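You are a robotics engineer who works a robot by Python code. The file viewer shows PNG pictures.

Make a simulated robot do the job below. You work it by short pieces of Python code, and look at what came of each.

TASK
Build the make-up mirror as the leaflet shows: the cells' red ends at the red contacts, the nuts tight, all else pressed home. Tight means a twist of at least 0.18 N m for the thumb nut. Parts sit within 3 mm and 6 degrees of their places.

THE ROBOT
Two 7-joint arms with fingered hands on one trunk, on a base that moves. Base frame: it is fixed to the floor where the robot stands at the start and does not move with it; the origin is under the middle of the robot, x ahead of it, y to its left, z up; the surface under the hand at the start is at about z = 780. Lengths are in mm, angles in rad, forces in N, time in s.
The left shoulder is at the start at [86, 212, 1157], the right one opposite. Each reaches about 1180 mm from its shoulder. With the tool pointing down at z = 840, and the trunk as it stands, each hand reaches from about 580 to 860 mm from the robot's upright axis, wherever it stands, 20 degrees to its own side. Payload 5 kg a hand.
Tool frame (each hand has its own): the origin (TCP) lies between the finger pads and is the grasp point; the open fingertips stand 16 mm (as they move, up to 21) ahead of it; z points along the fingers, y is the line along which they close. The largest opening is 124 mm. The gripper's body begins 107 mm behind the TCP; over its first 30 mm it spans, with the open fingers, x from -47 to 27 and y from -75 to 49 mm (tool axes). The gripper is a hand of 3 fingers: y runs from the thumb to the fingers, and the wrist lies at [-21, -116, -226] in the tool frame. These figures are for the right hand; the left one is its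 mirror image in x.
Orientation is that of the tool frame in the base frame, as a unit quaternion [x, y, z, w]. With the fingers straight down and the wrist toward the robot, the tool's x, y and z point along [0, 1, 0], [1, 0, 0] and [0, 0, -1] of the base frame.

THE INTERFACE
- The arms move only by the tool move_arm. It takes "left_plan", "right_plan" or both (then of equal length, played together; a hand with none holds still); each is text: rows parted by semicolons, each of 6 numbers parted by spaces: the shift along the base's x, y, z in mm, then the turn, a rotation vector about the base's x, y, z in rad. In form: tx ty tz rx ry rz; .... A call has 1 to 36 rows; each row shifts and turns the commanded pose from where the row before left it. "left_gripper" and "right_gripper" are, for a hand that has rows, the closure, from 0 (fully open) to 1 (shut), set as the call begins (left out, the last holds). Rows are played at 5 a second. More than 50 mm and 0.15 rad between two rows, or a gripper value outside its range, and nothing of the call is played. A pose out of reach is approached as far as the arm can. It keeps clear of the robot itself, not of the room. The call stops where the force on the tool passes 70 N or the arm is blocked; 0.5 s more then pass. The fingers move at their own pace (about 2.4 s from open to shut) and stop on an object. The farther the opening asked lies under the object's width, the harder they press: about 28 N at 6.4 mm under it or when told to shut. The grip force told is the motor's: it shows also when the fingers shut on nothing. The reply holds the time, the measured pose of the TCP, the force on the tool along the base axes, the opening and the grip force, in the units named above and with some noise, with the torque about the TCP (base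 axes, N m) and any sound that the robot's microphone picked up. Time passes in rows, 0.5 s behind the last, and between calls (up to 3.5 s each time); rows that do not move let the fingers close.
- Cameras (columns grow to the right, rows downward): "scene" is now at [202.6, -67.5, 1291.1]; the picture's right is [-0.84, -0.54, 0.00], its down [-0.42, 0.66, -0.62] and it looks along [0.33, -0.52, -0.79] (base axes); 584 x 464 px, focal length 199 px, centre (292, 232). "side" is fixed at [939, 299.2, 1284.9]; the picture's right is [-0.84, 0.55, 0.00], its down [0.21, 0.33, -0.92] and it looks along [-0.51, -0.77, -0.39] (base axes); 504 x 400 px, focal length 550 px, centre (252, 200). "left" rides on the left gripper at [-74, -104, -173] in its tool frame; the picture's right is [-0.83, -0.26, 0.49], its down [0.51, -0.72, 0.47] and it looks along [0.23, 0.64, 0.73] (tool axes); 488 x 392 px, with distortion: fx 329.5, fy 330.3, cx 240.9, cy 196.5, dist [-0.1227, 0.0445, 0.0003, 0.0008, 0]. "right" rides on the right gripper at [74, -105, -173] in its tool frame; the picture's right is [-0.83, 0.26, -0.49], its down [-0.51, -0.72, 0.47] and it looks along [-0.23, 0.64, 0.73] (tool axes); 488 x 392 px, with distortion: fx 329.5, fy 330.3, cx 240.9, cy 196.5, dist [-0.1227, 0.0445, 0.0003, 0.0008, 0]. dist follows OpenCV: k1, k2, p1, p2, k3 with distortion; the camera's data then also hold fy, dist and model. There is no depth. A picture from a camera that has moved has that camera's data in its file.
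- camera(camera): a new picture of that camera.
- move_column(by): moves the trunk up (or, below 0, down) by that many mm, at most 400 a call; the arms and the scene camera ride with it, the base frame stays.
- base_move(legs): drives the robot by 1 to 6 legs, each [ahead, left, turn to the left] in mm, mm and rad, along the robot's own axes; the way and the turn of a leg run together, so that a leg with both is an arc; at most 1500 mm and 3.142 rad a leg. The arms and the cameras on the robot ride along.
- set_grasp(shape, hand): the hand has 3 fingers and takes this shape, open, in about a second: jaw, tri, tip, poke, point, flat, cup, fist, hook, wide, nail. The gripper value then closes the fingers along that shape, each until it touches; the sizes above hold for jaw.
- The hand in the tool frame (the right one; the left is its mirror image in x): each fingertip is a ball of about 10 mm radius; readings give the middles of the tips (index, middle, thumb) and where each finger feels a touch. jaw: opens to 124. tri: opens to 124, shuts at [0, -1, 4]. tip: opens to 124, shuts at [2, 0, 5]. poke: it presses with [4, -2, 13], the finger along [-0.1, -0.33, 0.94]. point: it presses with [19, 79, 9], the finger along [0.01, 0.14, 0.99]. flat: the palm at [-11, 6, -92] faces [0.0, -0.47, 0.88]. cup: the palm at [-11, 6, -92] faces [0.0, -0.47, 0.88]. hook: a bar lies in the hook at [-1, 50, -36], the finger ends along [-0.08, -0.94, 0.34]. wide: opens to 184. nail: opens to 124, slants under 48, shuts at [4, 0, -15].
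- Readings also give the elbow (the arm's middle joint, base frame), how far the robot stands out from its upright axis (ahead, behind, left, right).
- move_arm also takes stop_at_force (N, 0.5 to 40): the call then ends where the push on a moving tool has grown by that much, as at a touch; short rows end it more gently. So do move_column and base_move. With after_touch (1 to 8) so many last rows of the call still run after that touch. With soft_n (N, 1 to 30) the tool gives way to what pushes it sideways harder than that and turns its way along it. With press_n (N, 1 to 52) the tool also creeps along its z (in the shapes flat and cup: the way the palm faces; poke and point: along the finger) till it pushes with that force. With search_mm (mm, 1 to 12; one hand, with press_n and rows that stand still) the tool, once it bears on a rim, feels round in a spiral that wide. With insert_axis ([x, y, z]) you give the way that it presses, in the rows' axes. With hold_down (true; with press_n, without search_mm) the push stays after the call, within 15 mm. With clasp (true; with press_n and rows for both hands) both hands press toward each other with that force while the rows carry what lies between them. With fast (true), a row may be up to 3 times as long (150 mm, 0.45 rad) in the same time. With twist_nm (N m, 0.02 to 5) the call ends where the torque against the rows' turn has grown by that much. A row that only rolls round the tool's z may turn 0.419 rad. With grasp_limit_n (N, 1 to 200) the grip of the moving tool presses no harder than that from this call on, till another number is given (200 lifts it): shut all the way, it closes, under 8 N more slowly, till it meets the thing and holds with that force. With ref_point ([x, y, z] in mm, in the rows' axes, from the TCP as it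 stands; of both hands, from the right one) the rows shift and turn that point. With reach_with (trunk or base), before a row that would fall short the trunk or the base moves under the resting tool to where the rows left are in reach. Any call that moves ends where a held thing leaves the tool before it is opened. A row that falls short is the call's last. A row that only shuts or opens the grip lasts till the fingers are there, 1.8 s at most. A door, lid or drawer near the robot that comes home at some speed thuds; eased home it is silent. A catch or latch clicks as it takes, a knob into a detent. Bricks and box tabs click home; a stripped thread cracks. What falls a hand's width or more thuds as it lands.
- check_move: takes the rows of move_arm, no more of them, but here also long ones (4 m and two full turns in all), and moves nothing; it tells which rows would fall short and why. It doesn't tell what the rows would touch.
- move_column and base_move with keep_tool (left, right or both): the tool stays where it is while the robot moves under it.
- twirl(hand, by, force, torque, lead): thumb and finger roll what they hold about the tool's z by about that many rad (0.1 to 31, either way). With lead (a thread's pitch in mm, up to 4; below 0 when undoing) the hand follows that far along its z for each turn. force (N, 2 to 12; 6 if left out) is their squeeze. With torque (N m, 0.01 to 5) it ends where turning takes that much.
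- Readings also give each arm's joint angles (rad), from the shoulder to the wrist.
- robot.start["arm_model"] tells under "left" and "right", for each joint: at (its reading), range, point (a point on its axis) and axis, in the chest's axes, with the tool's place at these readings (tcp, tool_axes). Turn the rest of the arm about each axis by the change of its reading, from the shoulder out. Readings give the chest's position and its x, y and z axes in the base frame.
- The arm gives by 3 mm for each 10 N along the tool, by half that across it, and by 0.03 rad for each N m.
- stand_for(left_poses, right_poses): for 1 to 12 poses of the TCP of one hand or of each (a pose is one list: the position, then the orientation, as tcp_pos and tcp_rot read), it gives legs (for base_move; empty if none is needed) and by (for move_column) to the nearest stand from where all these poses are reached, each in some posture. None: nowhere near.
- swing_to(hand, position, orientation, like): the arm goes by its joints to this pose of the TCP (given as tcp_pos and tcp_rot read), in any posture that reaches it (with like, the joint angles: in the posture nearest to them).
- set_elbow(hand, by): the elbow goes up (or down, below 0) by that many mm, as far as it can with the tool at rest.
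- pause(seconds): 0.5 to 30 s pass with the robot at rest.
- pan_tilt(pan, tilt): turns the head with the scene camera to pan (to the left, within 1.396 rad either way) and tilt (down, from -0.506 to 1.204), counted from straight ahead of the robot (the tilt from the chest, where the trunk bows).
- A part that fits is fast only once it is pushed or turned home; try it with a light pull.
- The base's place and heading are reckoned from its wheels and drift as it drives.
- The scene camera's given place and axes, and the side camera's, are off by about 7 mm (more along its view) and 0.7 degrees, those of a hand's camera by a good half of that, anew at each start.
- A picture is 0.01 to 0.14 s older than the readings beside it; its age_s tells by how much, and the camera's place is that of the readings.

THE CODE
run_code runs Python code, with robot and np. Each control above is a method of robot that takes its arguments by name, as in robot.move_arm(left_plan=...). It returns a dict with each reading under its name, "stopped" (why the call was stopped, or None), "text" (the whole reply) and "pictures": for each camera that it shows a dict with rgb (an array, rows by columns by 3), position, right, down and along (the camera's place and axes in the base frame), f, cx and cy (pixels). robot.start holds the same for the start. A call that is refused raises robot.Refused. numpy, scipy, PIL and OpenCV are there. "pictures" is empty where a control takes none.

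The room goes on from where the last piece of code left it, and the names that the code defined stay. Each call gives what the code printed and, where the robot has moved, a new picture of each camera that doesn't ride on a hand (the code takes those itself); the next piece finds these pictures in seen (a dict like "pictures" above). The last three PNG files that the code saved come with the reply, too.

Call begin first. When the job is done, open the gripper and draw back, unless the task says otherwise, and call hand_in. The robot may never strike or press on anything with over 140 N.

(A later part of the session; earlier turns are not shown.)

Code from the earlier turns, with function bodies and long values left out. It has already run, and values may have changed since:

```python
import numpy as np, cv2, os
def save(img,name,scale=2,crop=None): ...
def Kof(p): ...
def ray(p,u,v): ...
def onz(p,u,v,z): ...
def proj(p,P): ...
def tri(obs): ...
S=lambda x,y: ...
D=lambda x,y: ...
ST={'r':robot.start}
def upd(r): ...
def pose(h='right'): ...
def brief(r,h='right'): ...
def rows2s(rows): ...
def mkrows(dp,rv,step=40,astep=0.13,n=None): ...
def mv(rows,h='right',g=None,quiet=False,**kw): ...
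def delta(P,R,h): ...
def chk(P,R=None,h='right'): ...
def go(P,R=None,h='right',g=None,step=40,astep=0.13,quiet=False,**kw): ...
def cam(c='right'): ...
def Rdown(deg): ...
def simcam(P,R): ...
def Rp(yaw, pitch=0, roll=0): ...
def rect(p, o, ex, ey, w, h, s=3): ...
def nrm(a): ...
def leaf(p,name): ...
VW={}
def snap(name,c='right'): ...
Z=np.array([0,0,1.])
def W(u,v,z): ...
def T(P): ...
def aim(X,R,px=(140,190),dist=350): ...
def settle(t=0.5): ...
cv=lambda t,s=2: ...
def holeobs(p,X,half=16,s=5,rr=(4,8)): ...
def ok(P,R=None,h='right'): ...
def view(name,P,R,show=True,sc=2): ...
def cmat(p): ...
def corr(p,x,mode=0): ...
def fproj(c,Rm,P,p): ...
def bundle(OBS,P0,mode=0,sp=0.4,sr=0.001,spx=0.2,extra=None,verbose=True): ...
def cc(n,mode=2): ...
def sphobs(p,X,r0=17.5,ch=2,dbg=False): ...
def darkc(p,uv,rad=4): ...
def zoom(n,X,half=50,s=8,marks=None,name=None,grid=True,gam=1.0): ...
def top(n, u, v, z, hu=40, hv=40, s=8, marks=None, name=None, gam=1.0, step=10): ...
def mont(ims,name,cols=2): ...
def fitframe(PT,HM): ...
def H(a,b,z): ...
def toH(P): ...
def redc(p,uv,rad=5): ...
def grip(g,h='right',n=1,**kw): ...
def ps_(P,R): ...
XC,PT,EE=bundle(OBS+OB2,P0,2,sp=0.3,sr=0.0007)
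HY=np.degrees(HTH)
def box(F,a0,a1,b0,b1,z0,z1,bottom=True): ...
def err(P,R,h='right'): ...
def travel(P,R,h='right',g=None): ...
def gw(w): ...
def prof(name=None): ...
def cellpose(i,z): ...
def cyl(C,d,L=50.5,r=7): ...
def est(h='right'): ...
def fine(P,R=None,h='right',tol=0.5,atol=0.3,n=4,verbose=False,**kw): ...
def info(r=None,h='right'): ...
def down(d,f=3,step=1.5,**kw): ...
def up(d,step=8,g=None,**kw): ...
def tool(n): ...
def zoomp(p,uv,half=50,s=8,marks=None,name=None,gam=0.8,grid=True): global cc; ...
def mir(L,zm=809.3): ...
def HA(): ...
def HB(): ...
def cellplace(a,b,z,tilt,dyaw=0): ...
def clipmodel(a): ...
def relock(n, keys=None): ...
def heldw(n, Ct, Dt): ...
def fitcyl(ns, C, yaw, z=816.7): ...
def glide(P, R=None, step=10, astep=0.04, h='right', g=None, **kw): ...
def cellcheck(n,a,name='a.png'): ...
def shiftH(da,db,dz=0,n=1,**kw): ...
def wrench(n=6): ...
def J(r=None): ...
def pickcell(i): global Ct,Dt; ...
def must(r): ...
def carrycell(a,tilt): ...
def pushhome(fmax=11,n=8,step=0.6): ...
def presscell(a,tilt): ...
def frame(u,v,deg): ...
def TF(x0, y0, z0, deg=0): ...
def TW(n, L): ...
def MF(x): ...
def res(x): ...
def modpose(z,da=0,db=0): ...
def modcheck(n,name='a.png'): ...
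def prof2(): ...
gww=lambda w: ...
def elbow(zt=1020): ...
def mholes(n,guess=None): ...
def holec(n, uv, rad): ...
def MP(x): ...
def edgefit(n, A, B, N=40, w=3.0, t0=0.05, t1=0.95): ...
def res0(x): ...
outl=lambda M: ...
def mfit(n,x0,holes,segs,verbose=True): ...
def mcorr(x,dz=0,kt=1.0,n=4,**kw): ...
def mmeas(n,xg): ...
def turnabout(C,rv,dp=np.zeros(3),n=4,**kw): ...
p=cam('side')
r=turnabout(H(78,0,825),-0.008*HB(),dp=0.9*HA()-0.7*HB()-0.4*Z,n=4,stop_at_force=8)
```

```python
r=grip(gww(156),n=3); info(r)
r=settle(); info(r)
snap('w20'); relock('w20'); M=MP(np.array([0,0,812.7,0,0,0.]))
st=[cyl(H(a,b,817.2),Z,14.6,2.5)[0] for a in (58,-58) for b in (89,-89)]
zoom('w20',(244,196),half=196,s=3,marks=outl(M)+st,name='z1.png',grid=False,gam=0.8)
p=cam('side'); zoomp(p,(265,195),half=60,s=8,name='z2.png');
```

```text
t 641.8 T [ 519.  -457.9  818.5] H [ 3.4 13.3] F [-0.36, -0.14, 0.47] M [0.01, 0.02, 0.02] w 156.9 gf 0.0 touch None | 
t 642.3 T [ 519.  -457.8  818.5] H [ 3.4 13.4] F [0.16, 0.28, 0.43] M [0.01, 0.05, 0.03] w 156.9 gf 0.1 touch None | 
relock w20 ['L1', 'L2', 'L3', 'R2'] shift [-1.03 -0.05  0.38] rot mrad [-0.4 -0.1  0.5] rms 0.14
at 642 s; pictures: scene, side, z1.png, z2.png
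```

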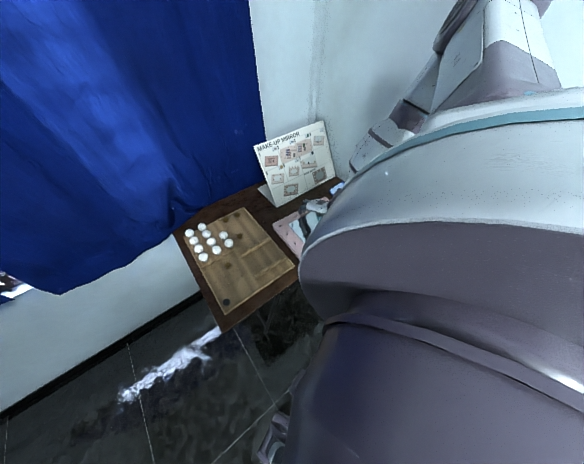

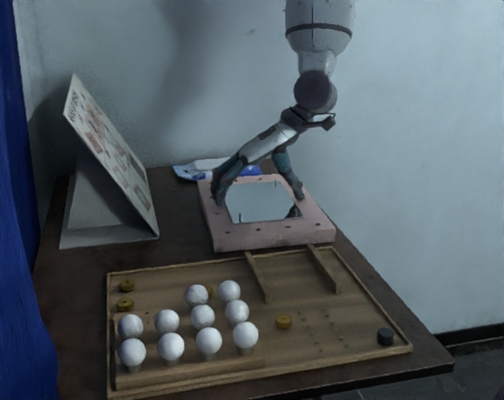

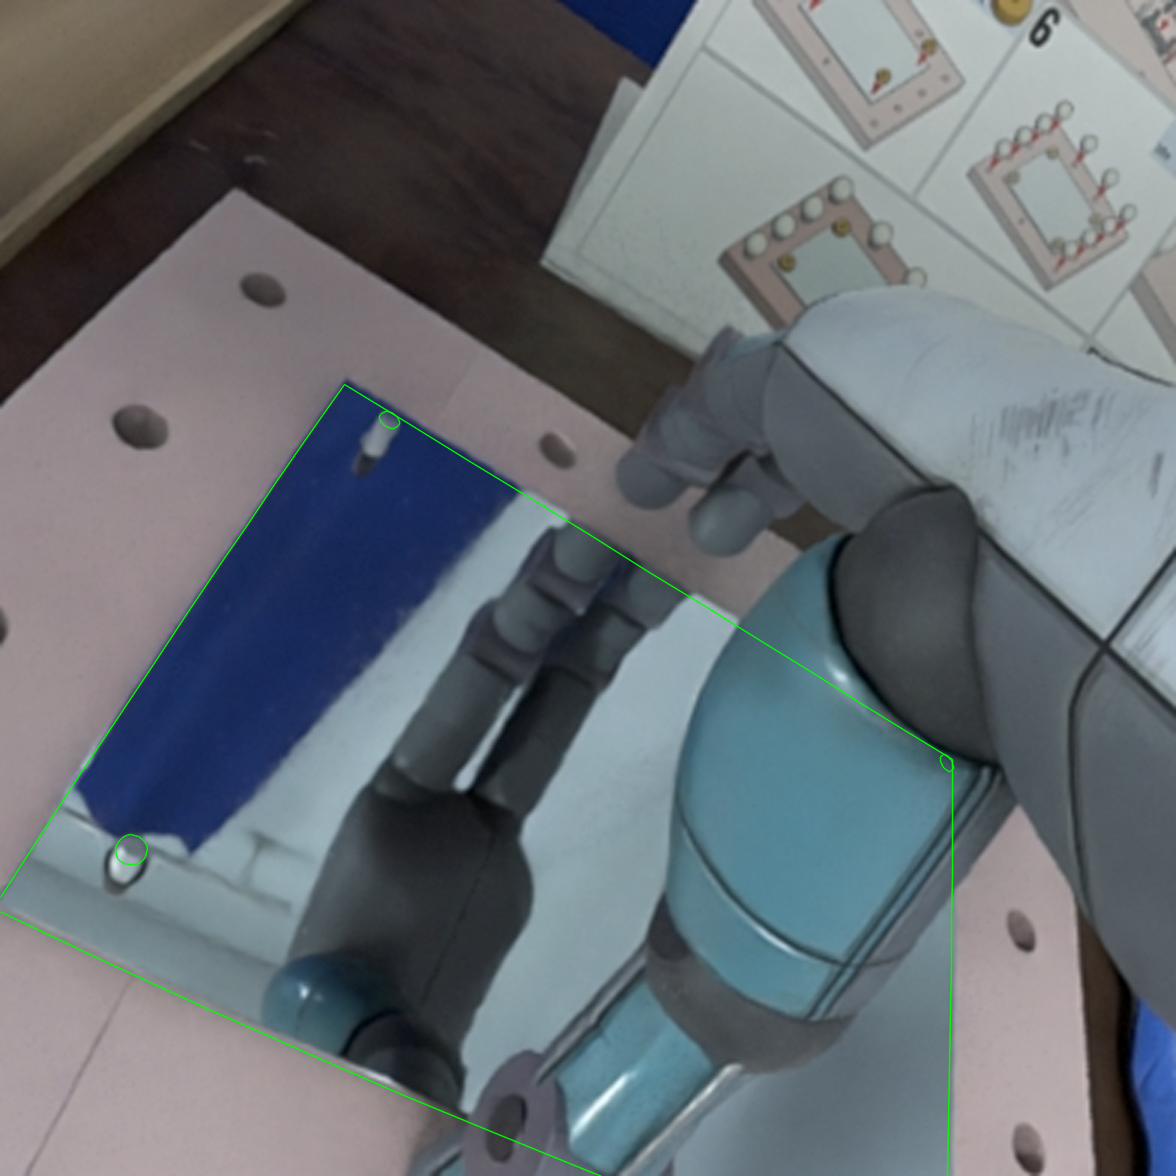

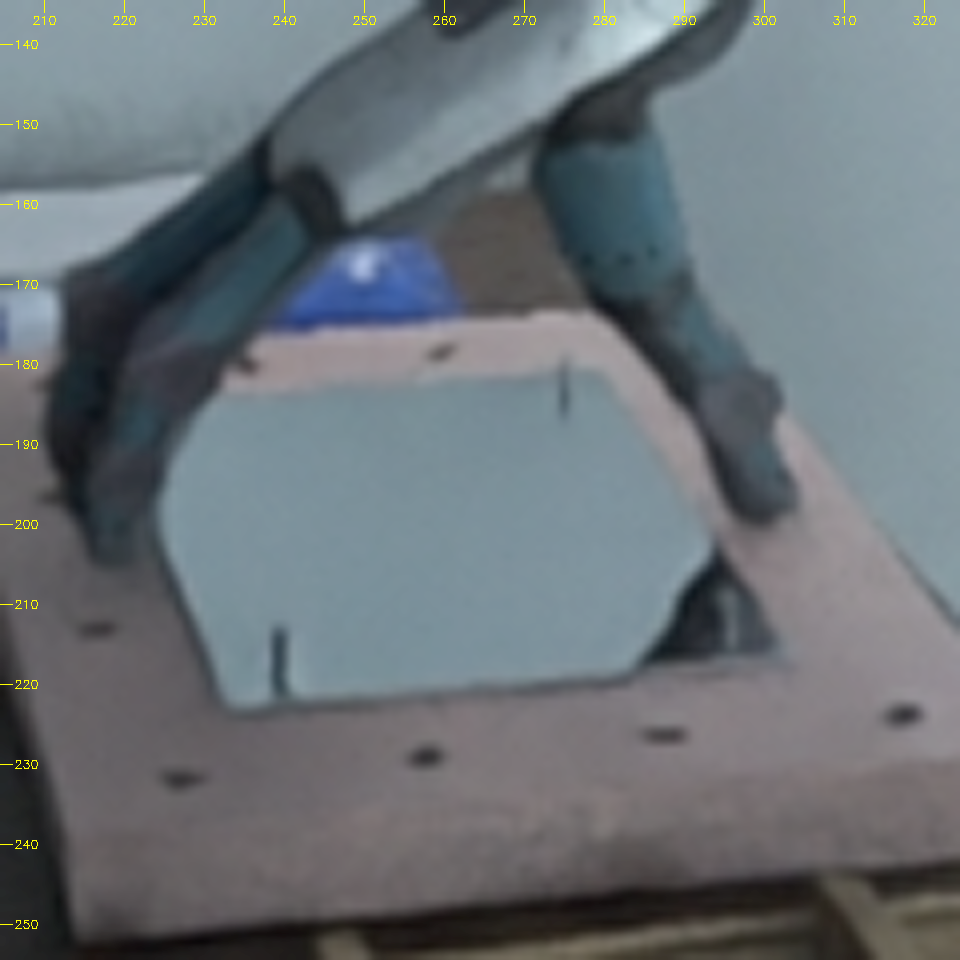

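```python
must(up(40,step=8)); 
travel(H(20,40,1000),Rp(-15))
r=upd(robot.set_grasp(shape='tip',hand='right'))
r=upd(robot.swing_to(hand='right',position=list(W(560,-380,1000)),orientation=list(Rp(-10).as_quat()),like=[0.0,0.8,0.6,2.2,1.1,-1.5,0.2])); info(r); J()
snap('x1'); relock('x1'); M=MP(np.array([0,0,812.7,0,0,0.]))
zoom('x1',(244,196),half=196,s=3,marks=st,name='z1.png',grid=False,gam=0.8);
```

```text
t 643.7 T [ 517.  -457.8  860.4] H [ 1.5 13.3] F [0.1, -0.3, 0.2] M [-0.01, -0.01, 0.01] w 156.9 gf 0.1 touch None | 
t 652.6 T [ 559.4 -380.4 1000.3] H [41.  92.2] F [-0.7, -0.1, 0.3] M [0.0, -0.03, 0.03] w 118.9 gf 0.0 touch None | 
   J [-0.269, 0.67, 0.738, 2.295, 0.843, -1.44, 0.173] elbow [  68. -536. 1028.]
relock x1 ['L1', 'L2', 'L3', 'B1'] shift [-0.17 -0.59  0.36] rot mrad [-0.2  0.1 -1.1] rms 0.15
at 653 s; pictures: scene, side, z1.png
```

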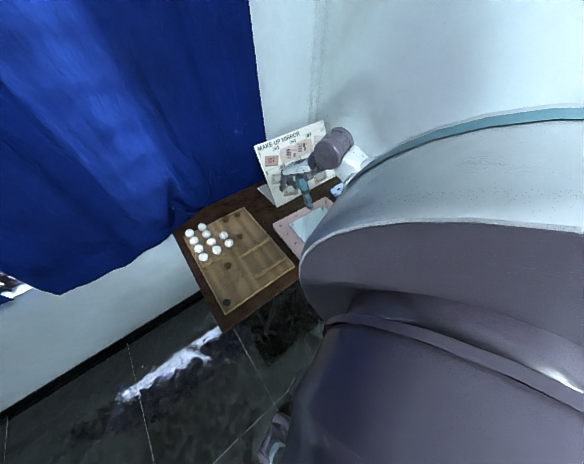

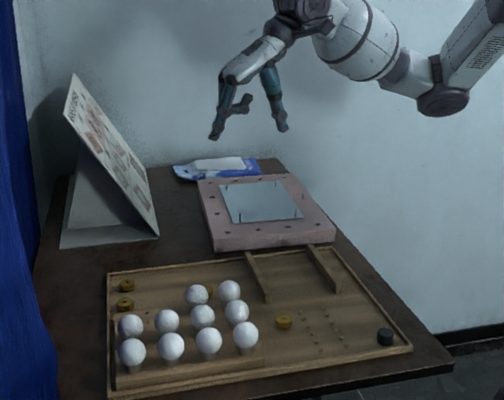

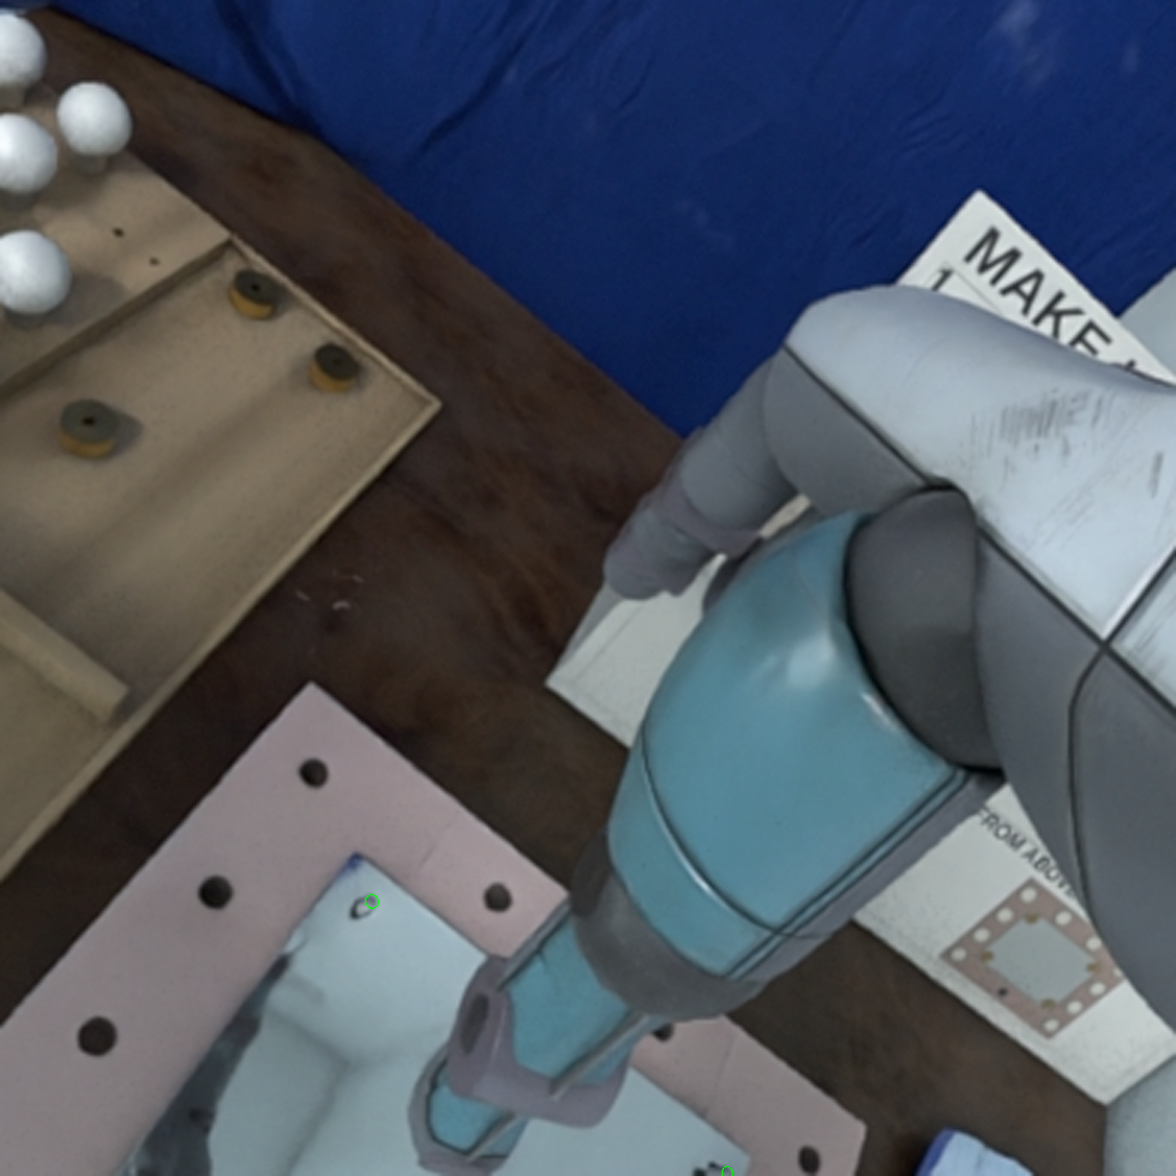

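```python
Rn=Rp(HY)
travel(H(0,85,870),Rn,g=1.0); grip(1.0,n=1,grasp_limit_n=10); info()
for b in (85,-85):
    must(go(H(0,b,850),Rn,quiet=True)); must(go(H(0,b,838),Rn,quiet=True,step=8))
    r=down(12,f=3,step=1.0); settle(); info()
    pushhome(fmax=10,n=6,step=0.6)
    must(up(22))
J()
```

```text
t 655.3 T [ 518.7 -384.4  869.6] H [ 0.5 86.8] F [0.21, 0.16, -0.21] M [0.0, -0.02, -0.02] w 92.0 gf 0.1 touch None | 
t 658.9 T [ 517.9 -385.6  839.4] H [-0.3 85.5] F [-0.1, -0.4, -0.5] M [-0.06, -0.04, -0.03] w 70.6 gf 0.0 touch [[3.0, 57.8, 12.6], None, None] | stopped in row 4 (right hand): the force on the tool changed by as much as was asked; the commanded pose now lies on the row's line, as far along as the tool got
t 659.5 T [ 517.9 -385.6  839.4] H [-0.3 85.5] F [-0.3, -0.06, 0.91] M [-0.04, -0.07, 0.0] w 67.4 gf 0.0 touch [[2.7, 58.2, 12.9], None, None] | 
t 661.1 T [ 517.3 -385.7  837.3] H [-0.9 85.3] F [-0.54, -0.66, 4.51] M [-0.07, -0.25, -0.04] w 59.7 gf 0.0 touch [[2.4, 59.0, 11.7], None, None] | 
t 662.7 T [ 518.8 -386.3  837.3] H [ 0.6 84.8] F [-1.67, -1.03, 5.7] M [-0.13, -0.25, -0.09] w 51.0 gf 0.1 touch [[3.2, 58.0, 10.8], None, None] | 
t 664.4 T [ 517.1 -386.3  830.3] H [-1.1 84.7] F [-1.23, -0.91, 2.32] M [0.0, -0.01, 0.01] w 27.0 gf 0.0 touch None | 
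t 666.0 T [ 517.7 -386.7  830.7] H [-0.5 84.4] F [0.96, -0.56, 2.76] M [0.01, -0.1, 0.0] w 1.4 gf 0.0 touch [[6.1, 19.0, 16.5], None, None] | 
t 667.5 T [ 518.4 -386.   830.8] H [ 0.2 85.1] F [0.44, -1.01, 6.01] M [-0.03, -0.07, 0.01] w 0.0 gf 10.3 touch None | 
t 668.7 T [ 518.1 -386.   830.7] H [-0.2 85.1] F [1.32, -1.34, 7.78] M [0.01, -0.14, 0.0] w 0.0 gf 9.9 touch None | 
t 669.7 T [ 520.  -386.3  850.1] H [ 1.8 84.9] F [-0.5, -0.6, 0.0] M [-0.03, 0.01, -0.02] w 0.0 gf 10.1 touch None | 
t 674.8 T [ 512.1 -557.6  831.4] H [  0.2 -86.6] F [-0.6, 0.7, 0.1] M [0.02, 0.0, 0.0] w 0.0 gf 9.7 touch None | stopped in row 10 (right hand): the force on the tool changed by as much as was asked; the commanded pose now lies on the row's line, as far along as the tool got
t 675.3 T [ 512.1 -557.6  831.4] H [  0.2 -86.6] F [-0.09, -0.37, 0.78] M [0.05, 0.02, -0.01] w 0.0 gf 10.4 touch None | 
t 676.3 T [ 511.8 -558.1  831.2] H [ -0.1 -87.1] F [0.2, -0.28, 4.46] M [-0.01, -0.06, -0.02] w 0.0 gf 10.4 touch None | 
t 677.4 T [ 512.1 -558.1  831.1] H [  0.2 -87.1] F [-1.14, 0.02, 7.94] M [0.03, -0.09, 0.02] w 0.0 gf 10.1 touch None | 
t 678.5 T [ 512.3 -557.7  831.9] H [  0.5 -86.7] F [-1.22, -0.09, 10.04] M [0.03, -0.12, -0.03] w 0.0 gf 10.1 touch None | 
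t 679.5 T [ 510.8 -558.5  847.8] H [ -1.  -87.5] F [0.3, 0.2, -0.1] M [-0.02, -0.01, 0.0] w 0.0 gf 10.6 touch None | 
   J [-0.492, 0.518, 0.846, 1.974, 0.852, -1.066, -0.035] elbow [ -43. -518. 1036.]
at 679 s; pictures: scene, side
```

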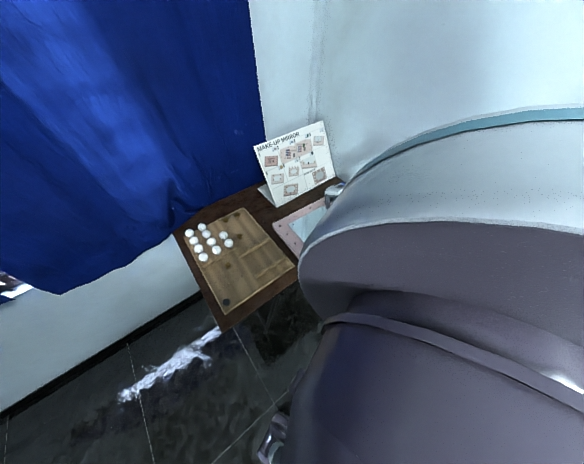

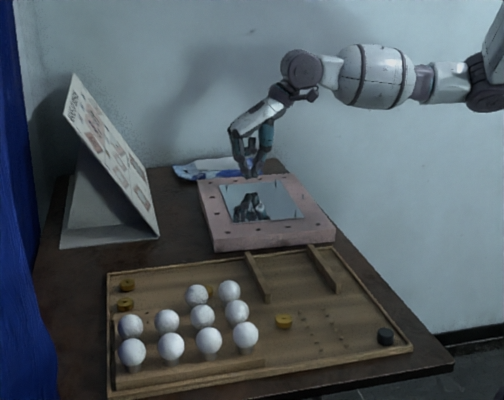

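```python
must(up(40,step=20)); travel(H(-10,20,900),Rn)
r=upd(robot.set_grasp(shape='nail',hand='right'))
for w in (48,36,24):
    grip(gw(w),n=1,grasp_limit_n=200); r=settle(); print(w,r['right_grip_width'],r['right_fingertips'])
travel(H(-10,20,850),Rn)
snap('x2'); save(VW['x2']['rgb'],'w.png',2)
p=cam('side'); zoomp(p,(265,175),half=50,s=10,name='z2.png');
```

```text
t 680.3 T [ 511.8 -557.6  887.9] H [ -0.1 -86.6] F [-0.1, 0.0, 0.5] M [-0.02, 0.01, -0.01] w 0.0 gf 10.2 touch None | 
48 48.3 [[3.2, 34.1, -15.3], [-13.0, -3.9, -56.8], [2.8, -35.3, -15.7]]
36 35.6 [[3.7, 28.4, -13.4], [-13.0, -3.9, -56.8], [2.7, -29.1, -16.1]]
24 24.9 [[5.2, 21.8, -15.1], [-13.0, -3.9, -56.8], [2.9, -23.8, -16.5]]
at 690 s; pictures: scene, side, w.png, z2.png
```

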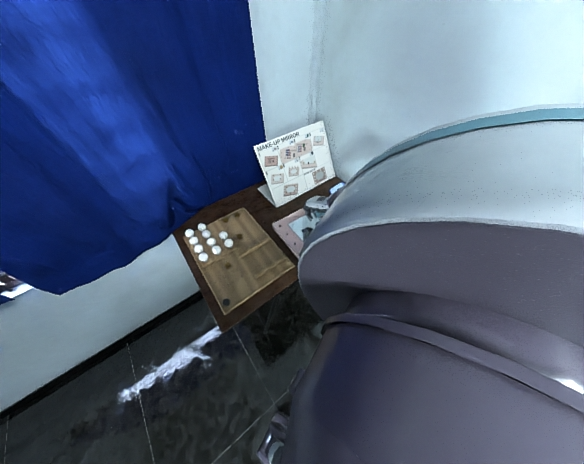

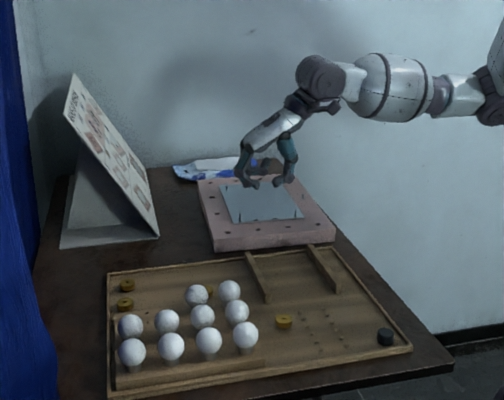

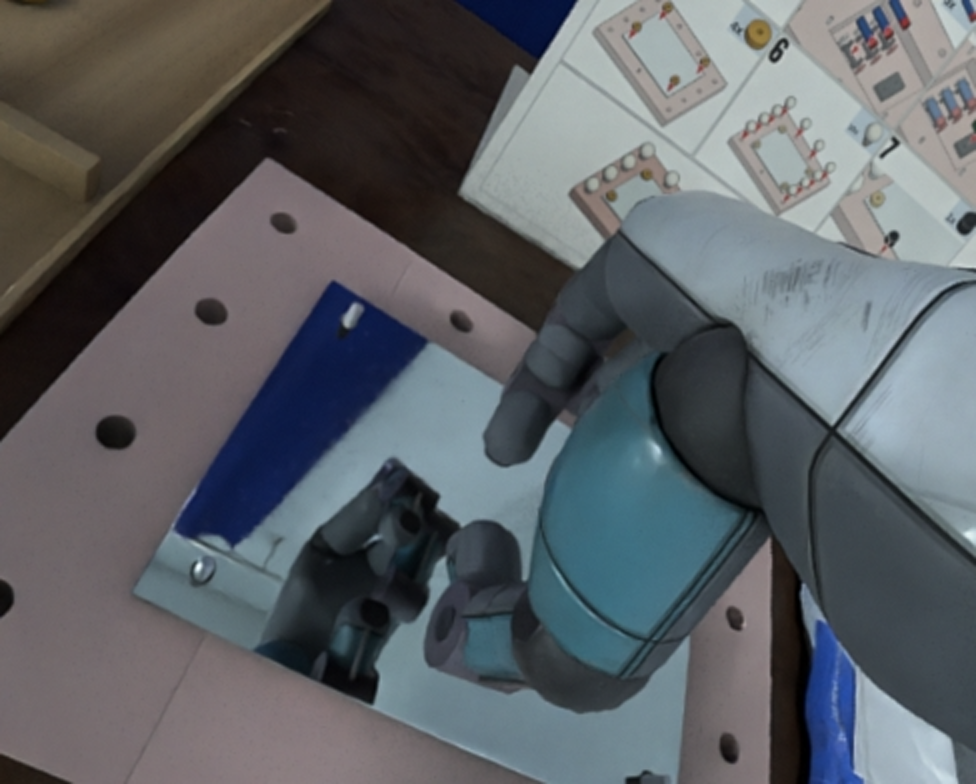

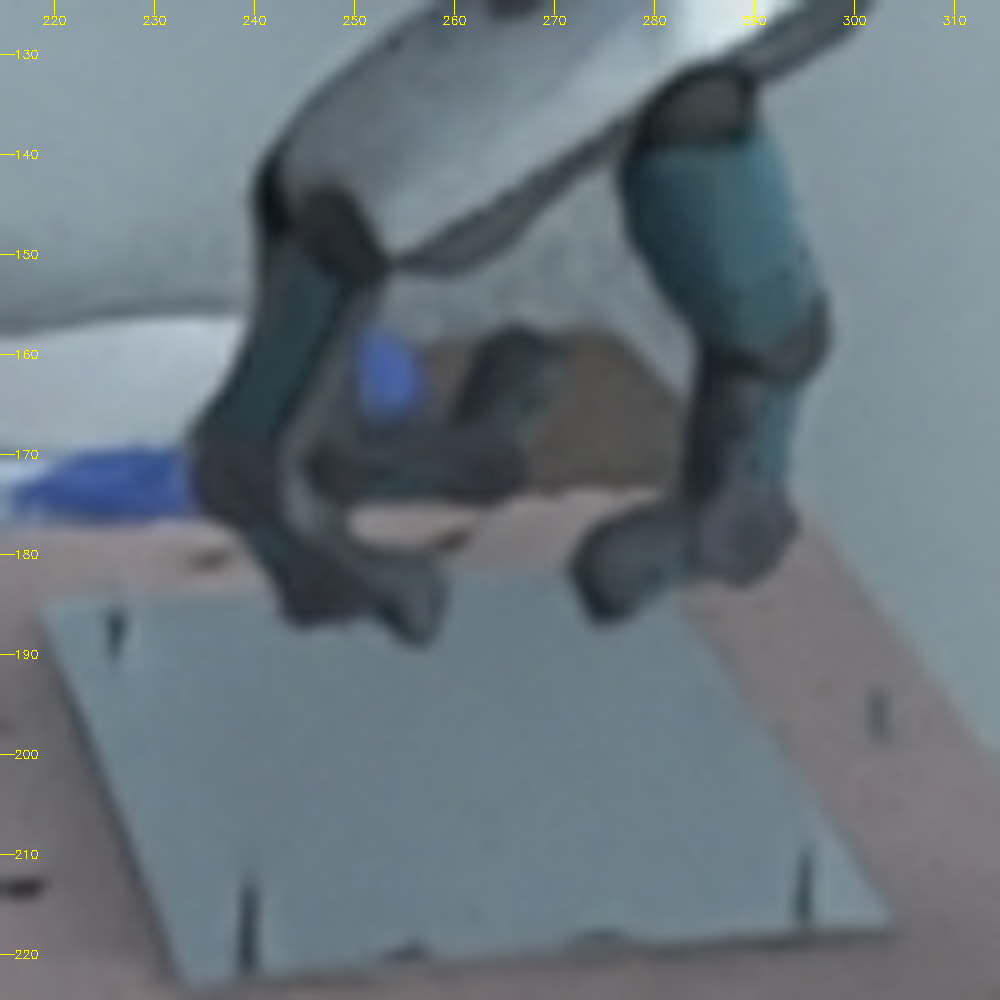

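```python
print({k:np.round(T(v),1) for k,v in PT.items()} if np.linalg.norm(np.array(PT['a0'][:2])-[650.7,1.5])>5 else {k:np.round(v,1) for k,v in PT.items()})
must(up(60,step=20)); grip(gw(36))
Rq=Rp(24)
travel(W(560,-250,920),Rp(0)); J()
travel(W(578.6,-60,890),Rq); J()
NOFF=np.array([3.3,-0.4,0])
def tcp_for(P,R,off=NOFF): return np.array(P)-R.apply(off)
travel(tcp_for(W(578.6,-60,850),Rq),Rq); info(); J()
snap('y1'); zoom('y1',(244,196),half=196,s=3,marks=cyl(W(578.6,-60,792),Z,12,12),name='z1.png',grid=False,gam=0.8);
```

```text
{'L3': array([ 609.9, -339.4,  809.4]), 'L2': array([ 550. , -337.2,  809.4]), 'L1': array([ 490.1, -335.2,  809.6]), 'B1': array([ 614.1, -429.4,  809.6]), 'B2': array([ 610.8, -519.1,  809.8]), 'R2': array([ 539.8, -606.9,  809.7]), 'R1': array([ 480.2, -604.8,  809.3]), 'R0': array([ 420.3, -602.7,  809.2]), 'L0': array([ 430.3, -333. ,  809.6]), 'a3': array([800.5,   3.4, 825.3]), 'a2': array([750.6,   2.8, 825.2]), 'a1': array([700.5,   2.2, 825.4]), 'a0': array([650.6,   1.7, 825. ]), 'b3': array([801.4, -51.6, 825. ]), 'b2': array([751.2, -52.2, 825.2]), 'b1': array([701.2, -52.8, 825. ]), 'b0': array([651.2, -53.4, 825. ]), 'c1': array([ 701.9, -107.8,  824.9]), 'c0': array([ 651.8, -108.4,  824.8]), 'mBL': array([ 612.1, -134.1,  808.8]), 'n4': array([ 803.9, -217.9,  797.3]), 'n1': array([578.5, -59.9, 797.6]), 'n3': array([ 809. , -159.7,  796.9]), 'mFL': array([ 434. , -136.4,  809.3]), 'mBR': array([ 613.3, -250.2,  808.4]), 'n2': array([ 680.4, -166.8,  797.4])}
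t 691.2 T [ 505.8 -450.7  909.3] H [-10.  20.] F [-0.4, -0.9, 0.3] M [0.04, 0.03, -0.01] w 24.9 gf 0.1 touch None | 
   J [-0.202, 0.653, 0.361, 2.309, 0.649, -1.309, 0.211] elbow [  86. -515. 1005.]
   J [0.169, 0.639, -0.126, 2.182, 0.656, -1.319, 0.054] elbow [ 211. -449.  972.]
t 697.3 T [579.3 -64.7 848.9] H [ 49.2 408.5] F [0.48, -0.01, -0.05] M [0.02, -0.01, 0.0] w 35.4 gf 0.1 touch None | 
   J [0.119, 0.627, -0.136, 2.131, 0.623, -1.225, 0.017] elbow [ 194. -453.  970.]
at 697 s; pictures: scene, side, z1.png
```

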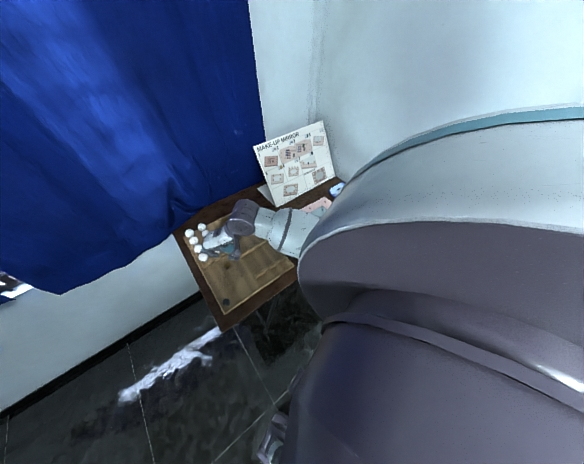

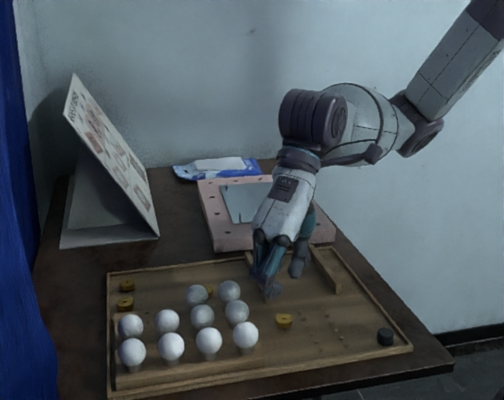

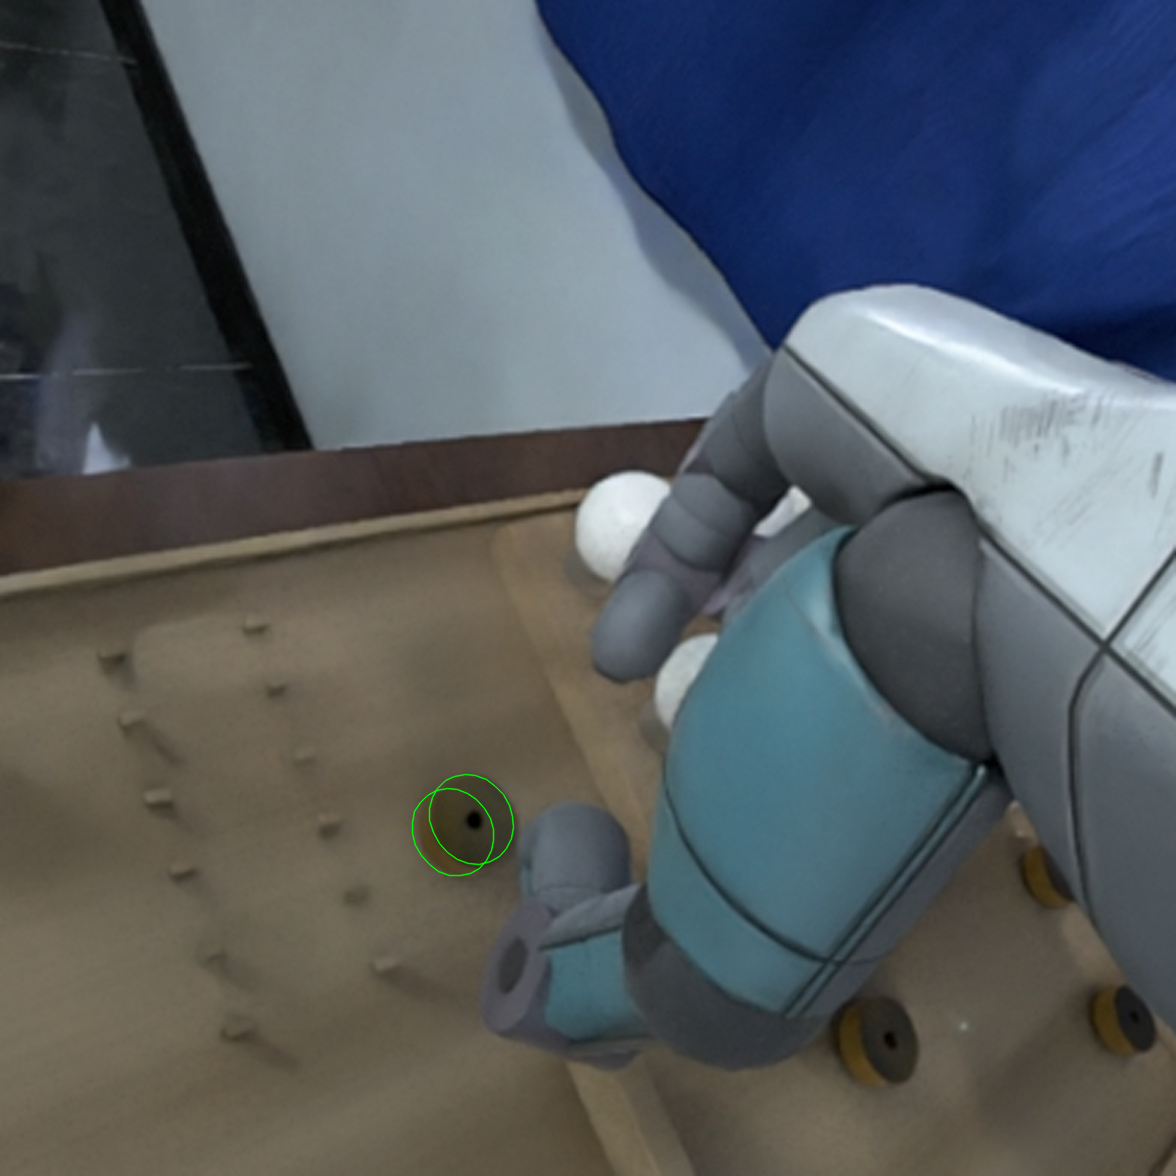

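```python
def nutc(n,P,rad=4.5):
    p=cc(n); uv=darkc(p,proj(p,P)[0],rad); return onz(p,*uv,P[2]),uv
X,uv=nutc('y1',W(578.6,-60,797.7)); print(T(X).round(2))
Rq=Rp(50)
travel(tcp_for(W(578.6,-60,850),Rq),Rq); J()
must(go(tcp_for(W(578.6,-60,815),Rq),Rq,step=8,quiet=True,stop_at_force=4)); print(fine(tcp_for(W(578.6,-60,808),Rq),Rq)); info()
snap('y2'); X,uv=nutc('y2',W(578.6,-60,797.7)); print(T(X).round(2))
zoom('y2',(244,196),half=196,s=3,marks=cyl(W(578.6,-60,792),Z,12,12),name='z1.png',grid=False,gam=0.8);
p=cam('side'); zoomp(p,(275,300),half=60,s=8,name='z2.png');
```

```text
[579.09 -60.65 797.7 ]
   J [0.229, 0.747, -0.213, 2.019, 1.021, -1.192, -0.428] elbow [ 243. -475. 1008.]
(array([-0.39, -0.41, -0.17]), array([ 0.05, -0.16, -0.01]))
t 703.7 T [581.9 -59.9 807.8] H [ 51.6 413.3] F [0.15, -0.13, 0.06] M [0.0, -0.01, 0.02] w 35.4 gf 0.1 touch None | 
[583.37 -54.81 797.7 ]
at 704 s; pictures: scene, side, z1.png, z2.png
```

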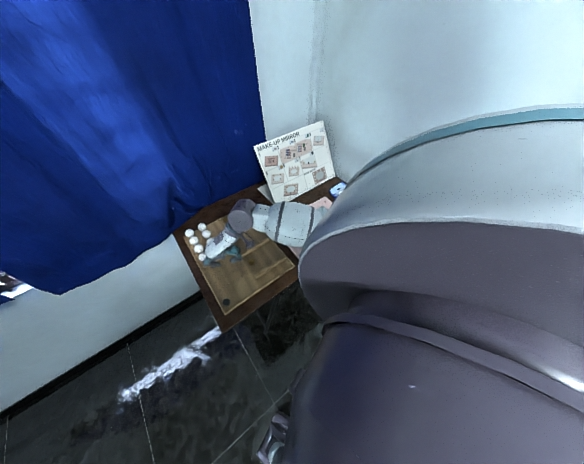

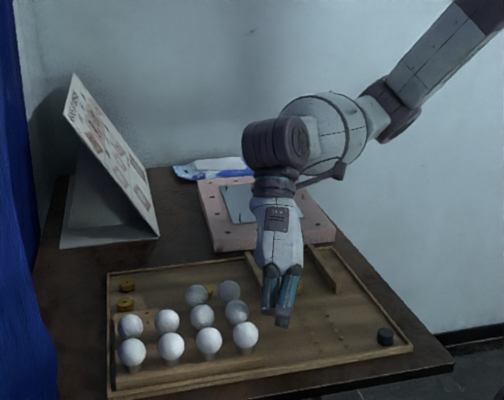

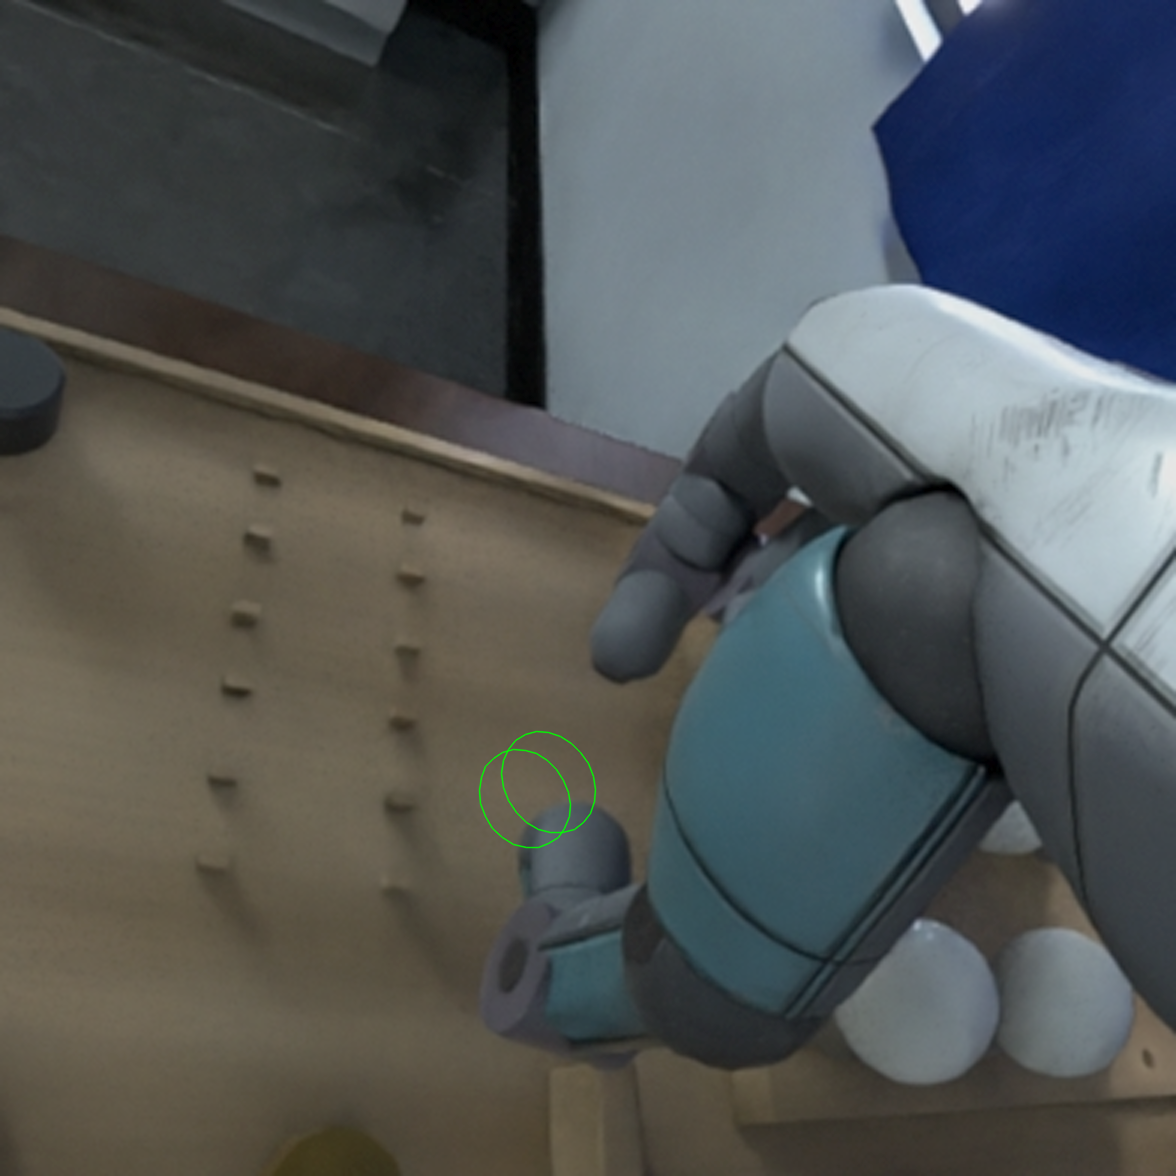

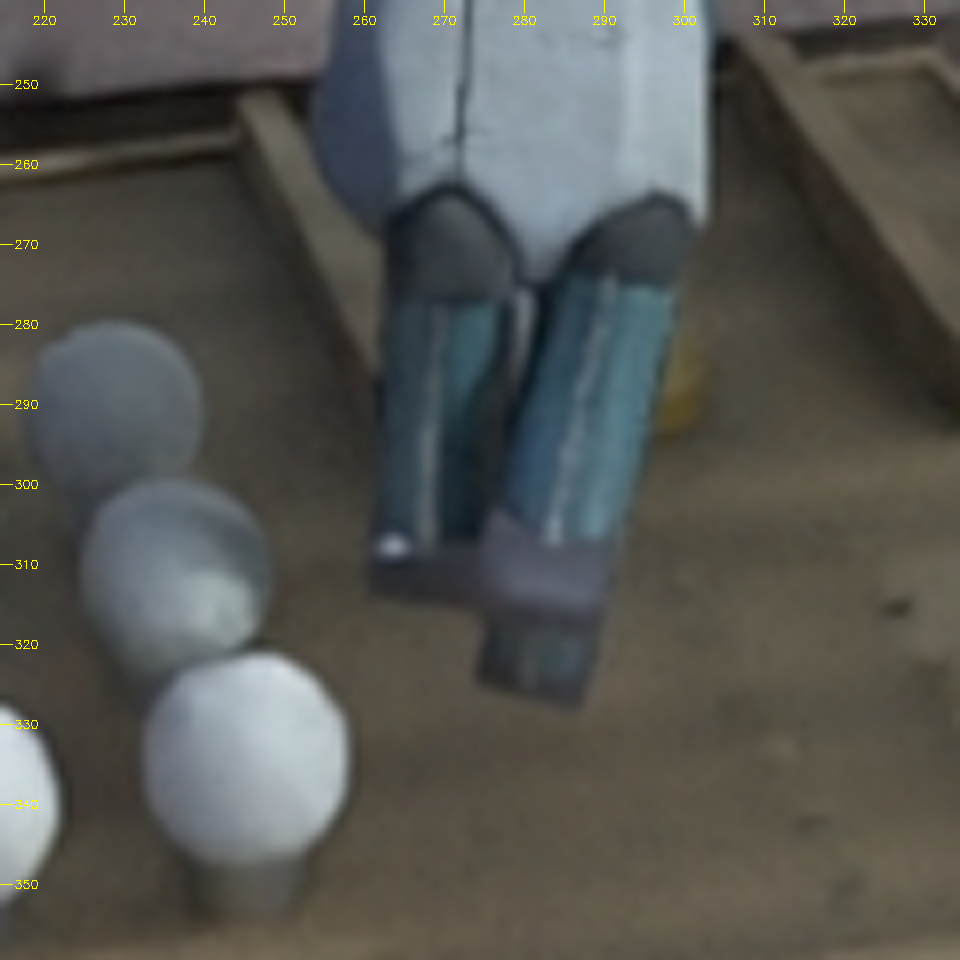

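```python
LOG=[]
_upd0=upd
def upd(r):
    if 'right_tcp_pos' in r: ST['r']=r
    for l in r.get('text','').split('\n'):
        if 'heard' in l: LOG.append((r.get('clock'),l)); print('   >>',r.get('clock'),l)
    return r
print(ST['r']['text'][:200])
must(up(40,step=10)); must(up(60,step=30))
p=cam('side'); save(p['rgb'],'side.png',2)
view('y3',W(560,-230,920),Rp(0)); 
print(T(onz(cc('y2'),110,392,792)))
```

```text
clock: 703.7
left_tcp_pos: [447.6, 332.3, 1278.2]
left_tcp_rot: [0.708, 0.706, -0.001, -0.001]
left_ft_force: [0.1, 0.4, -0.2]
left_mean force: [0.05, -0.13, 0.37]
left_moment: [0.02, 0.01, 0.0]
left_
t 705.0 T [579.9 -59.4 847. ] H [ 49.6 413.8] F [-0.2, -0.1, 0.2] M [-0.02, -0.01, 0.0] w 35.4 gf 0.1 touch None | 
t 705.8 T [581.3 -60.4 907.3] H [ 51.1 412.8] F [0.5, 0.5, -0.3] M [-0.02, 0.01, 0.03] w 35.4 gf 0.1 touch None | 
y3 [ 559.5 -229.4  920.2] elbow [ 102. -523. 1014.] None
[ 511.035 -139.455  792.   ]
at 708 s; pictures: scene, side, side.png, y3.png
```

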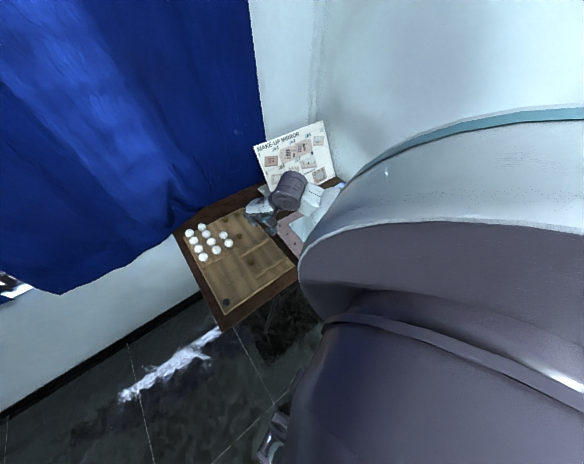

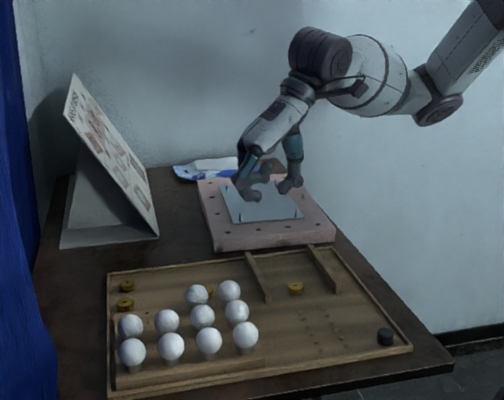

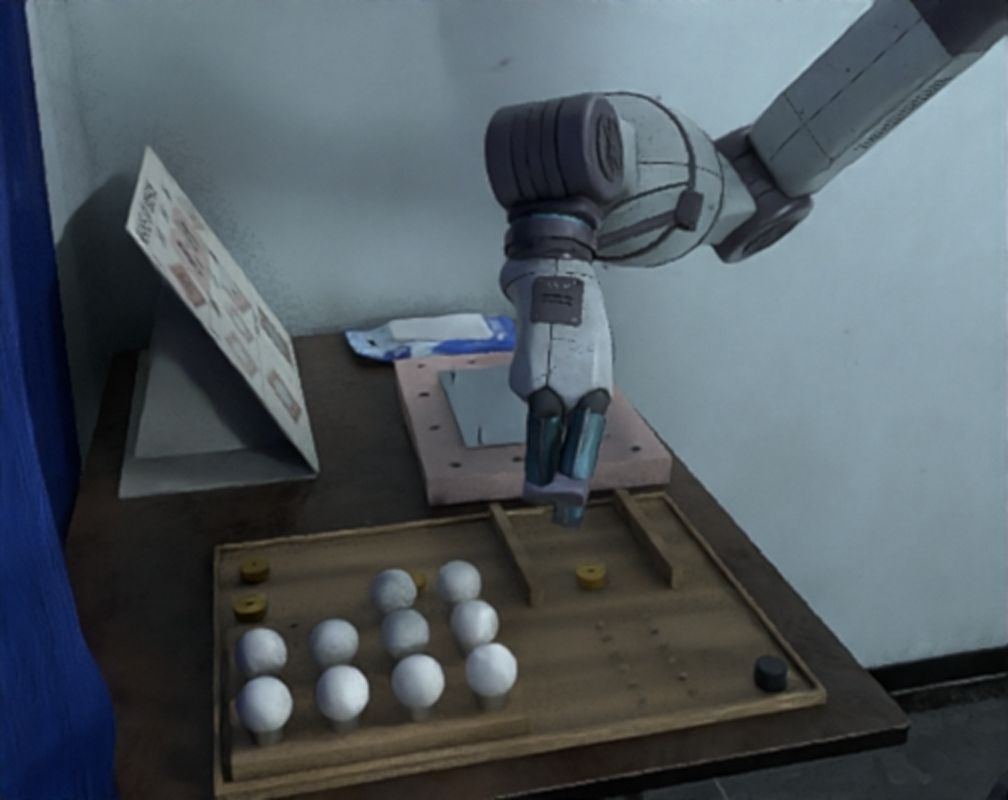

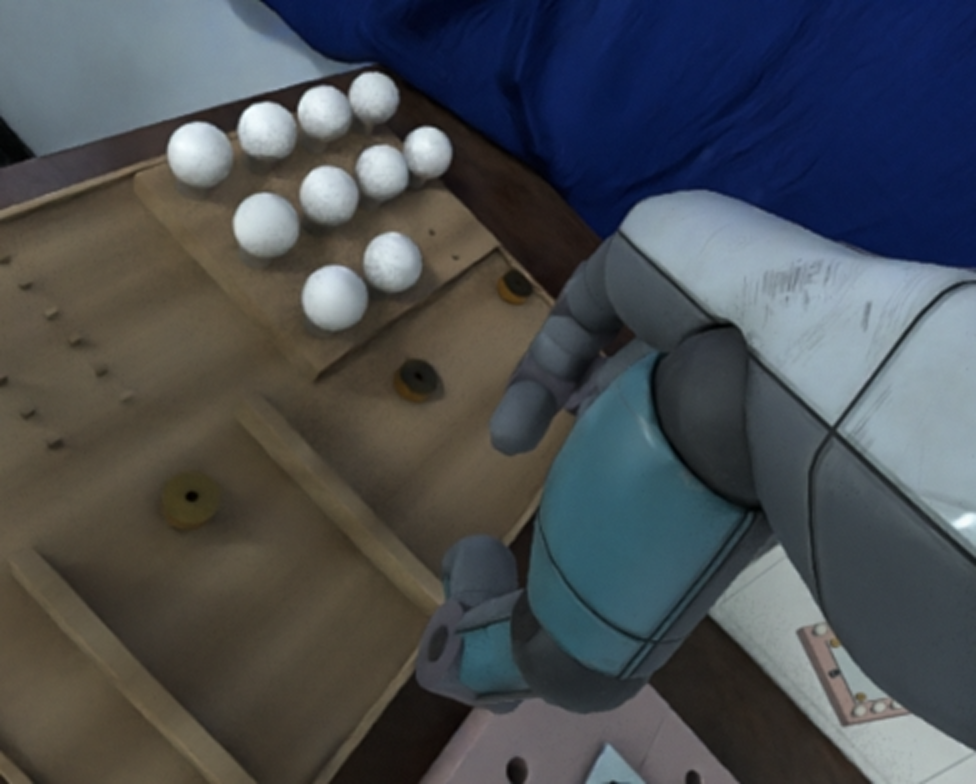

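```python
p=cc('y3')
uv=darkc(p,(95.7,248),4.5); N1=onz(p,*uv,797.7); print('n1',T(N1).round(1))
for k in ['n2','n3']:
    X,uv=nutc('y3',W(*T(PT[k])[:2],797.7),3.0); print(k,T(X).round(1),T(PT[k]).round(1))
for k in ['a0','a1','b0','b1','c0','c1']:
    o=sphobs(p,PT[k]); 
    if o: print(k,(o[0]-proj(p,PT[k])[0]).round(2))
top('y3',530,-130,806,hu=90,hv=90,s=5,name='z1.png',gam=0.8,step=20);
```

```text
n1 [ 534.5 -144.4  797.7]
n2 [ 680.3 -167.2  797.7] [ 680.4 -166.8  797.4]
n3 [ 809.3 -159.9  797.7] [ 809.  -159.7  796.9]
a0 [0.71 0.57]
a1 [0.42 0.47]
b0 [0.72 0.84]
b1 [0.6  0.16]
c0 [0.71 0.55]
c1 [0.75 0.35]
at 708 s; pictures: z1.png
```

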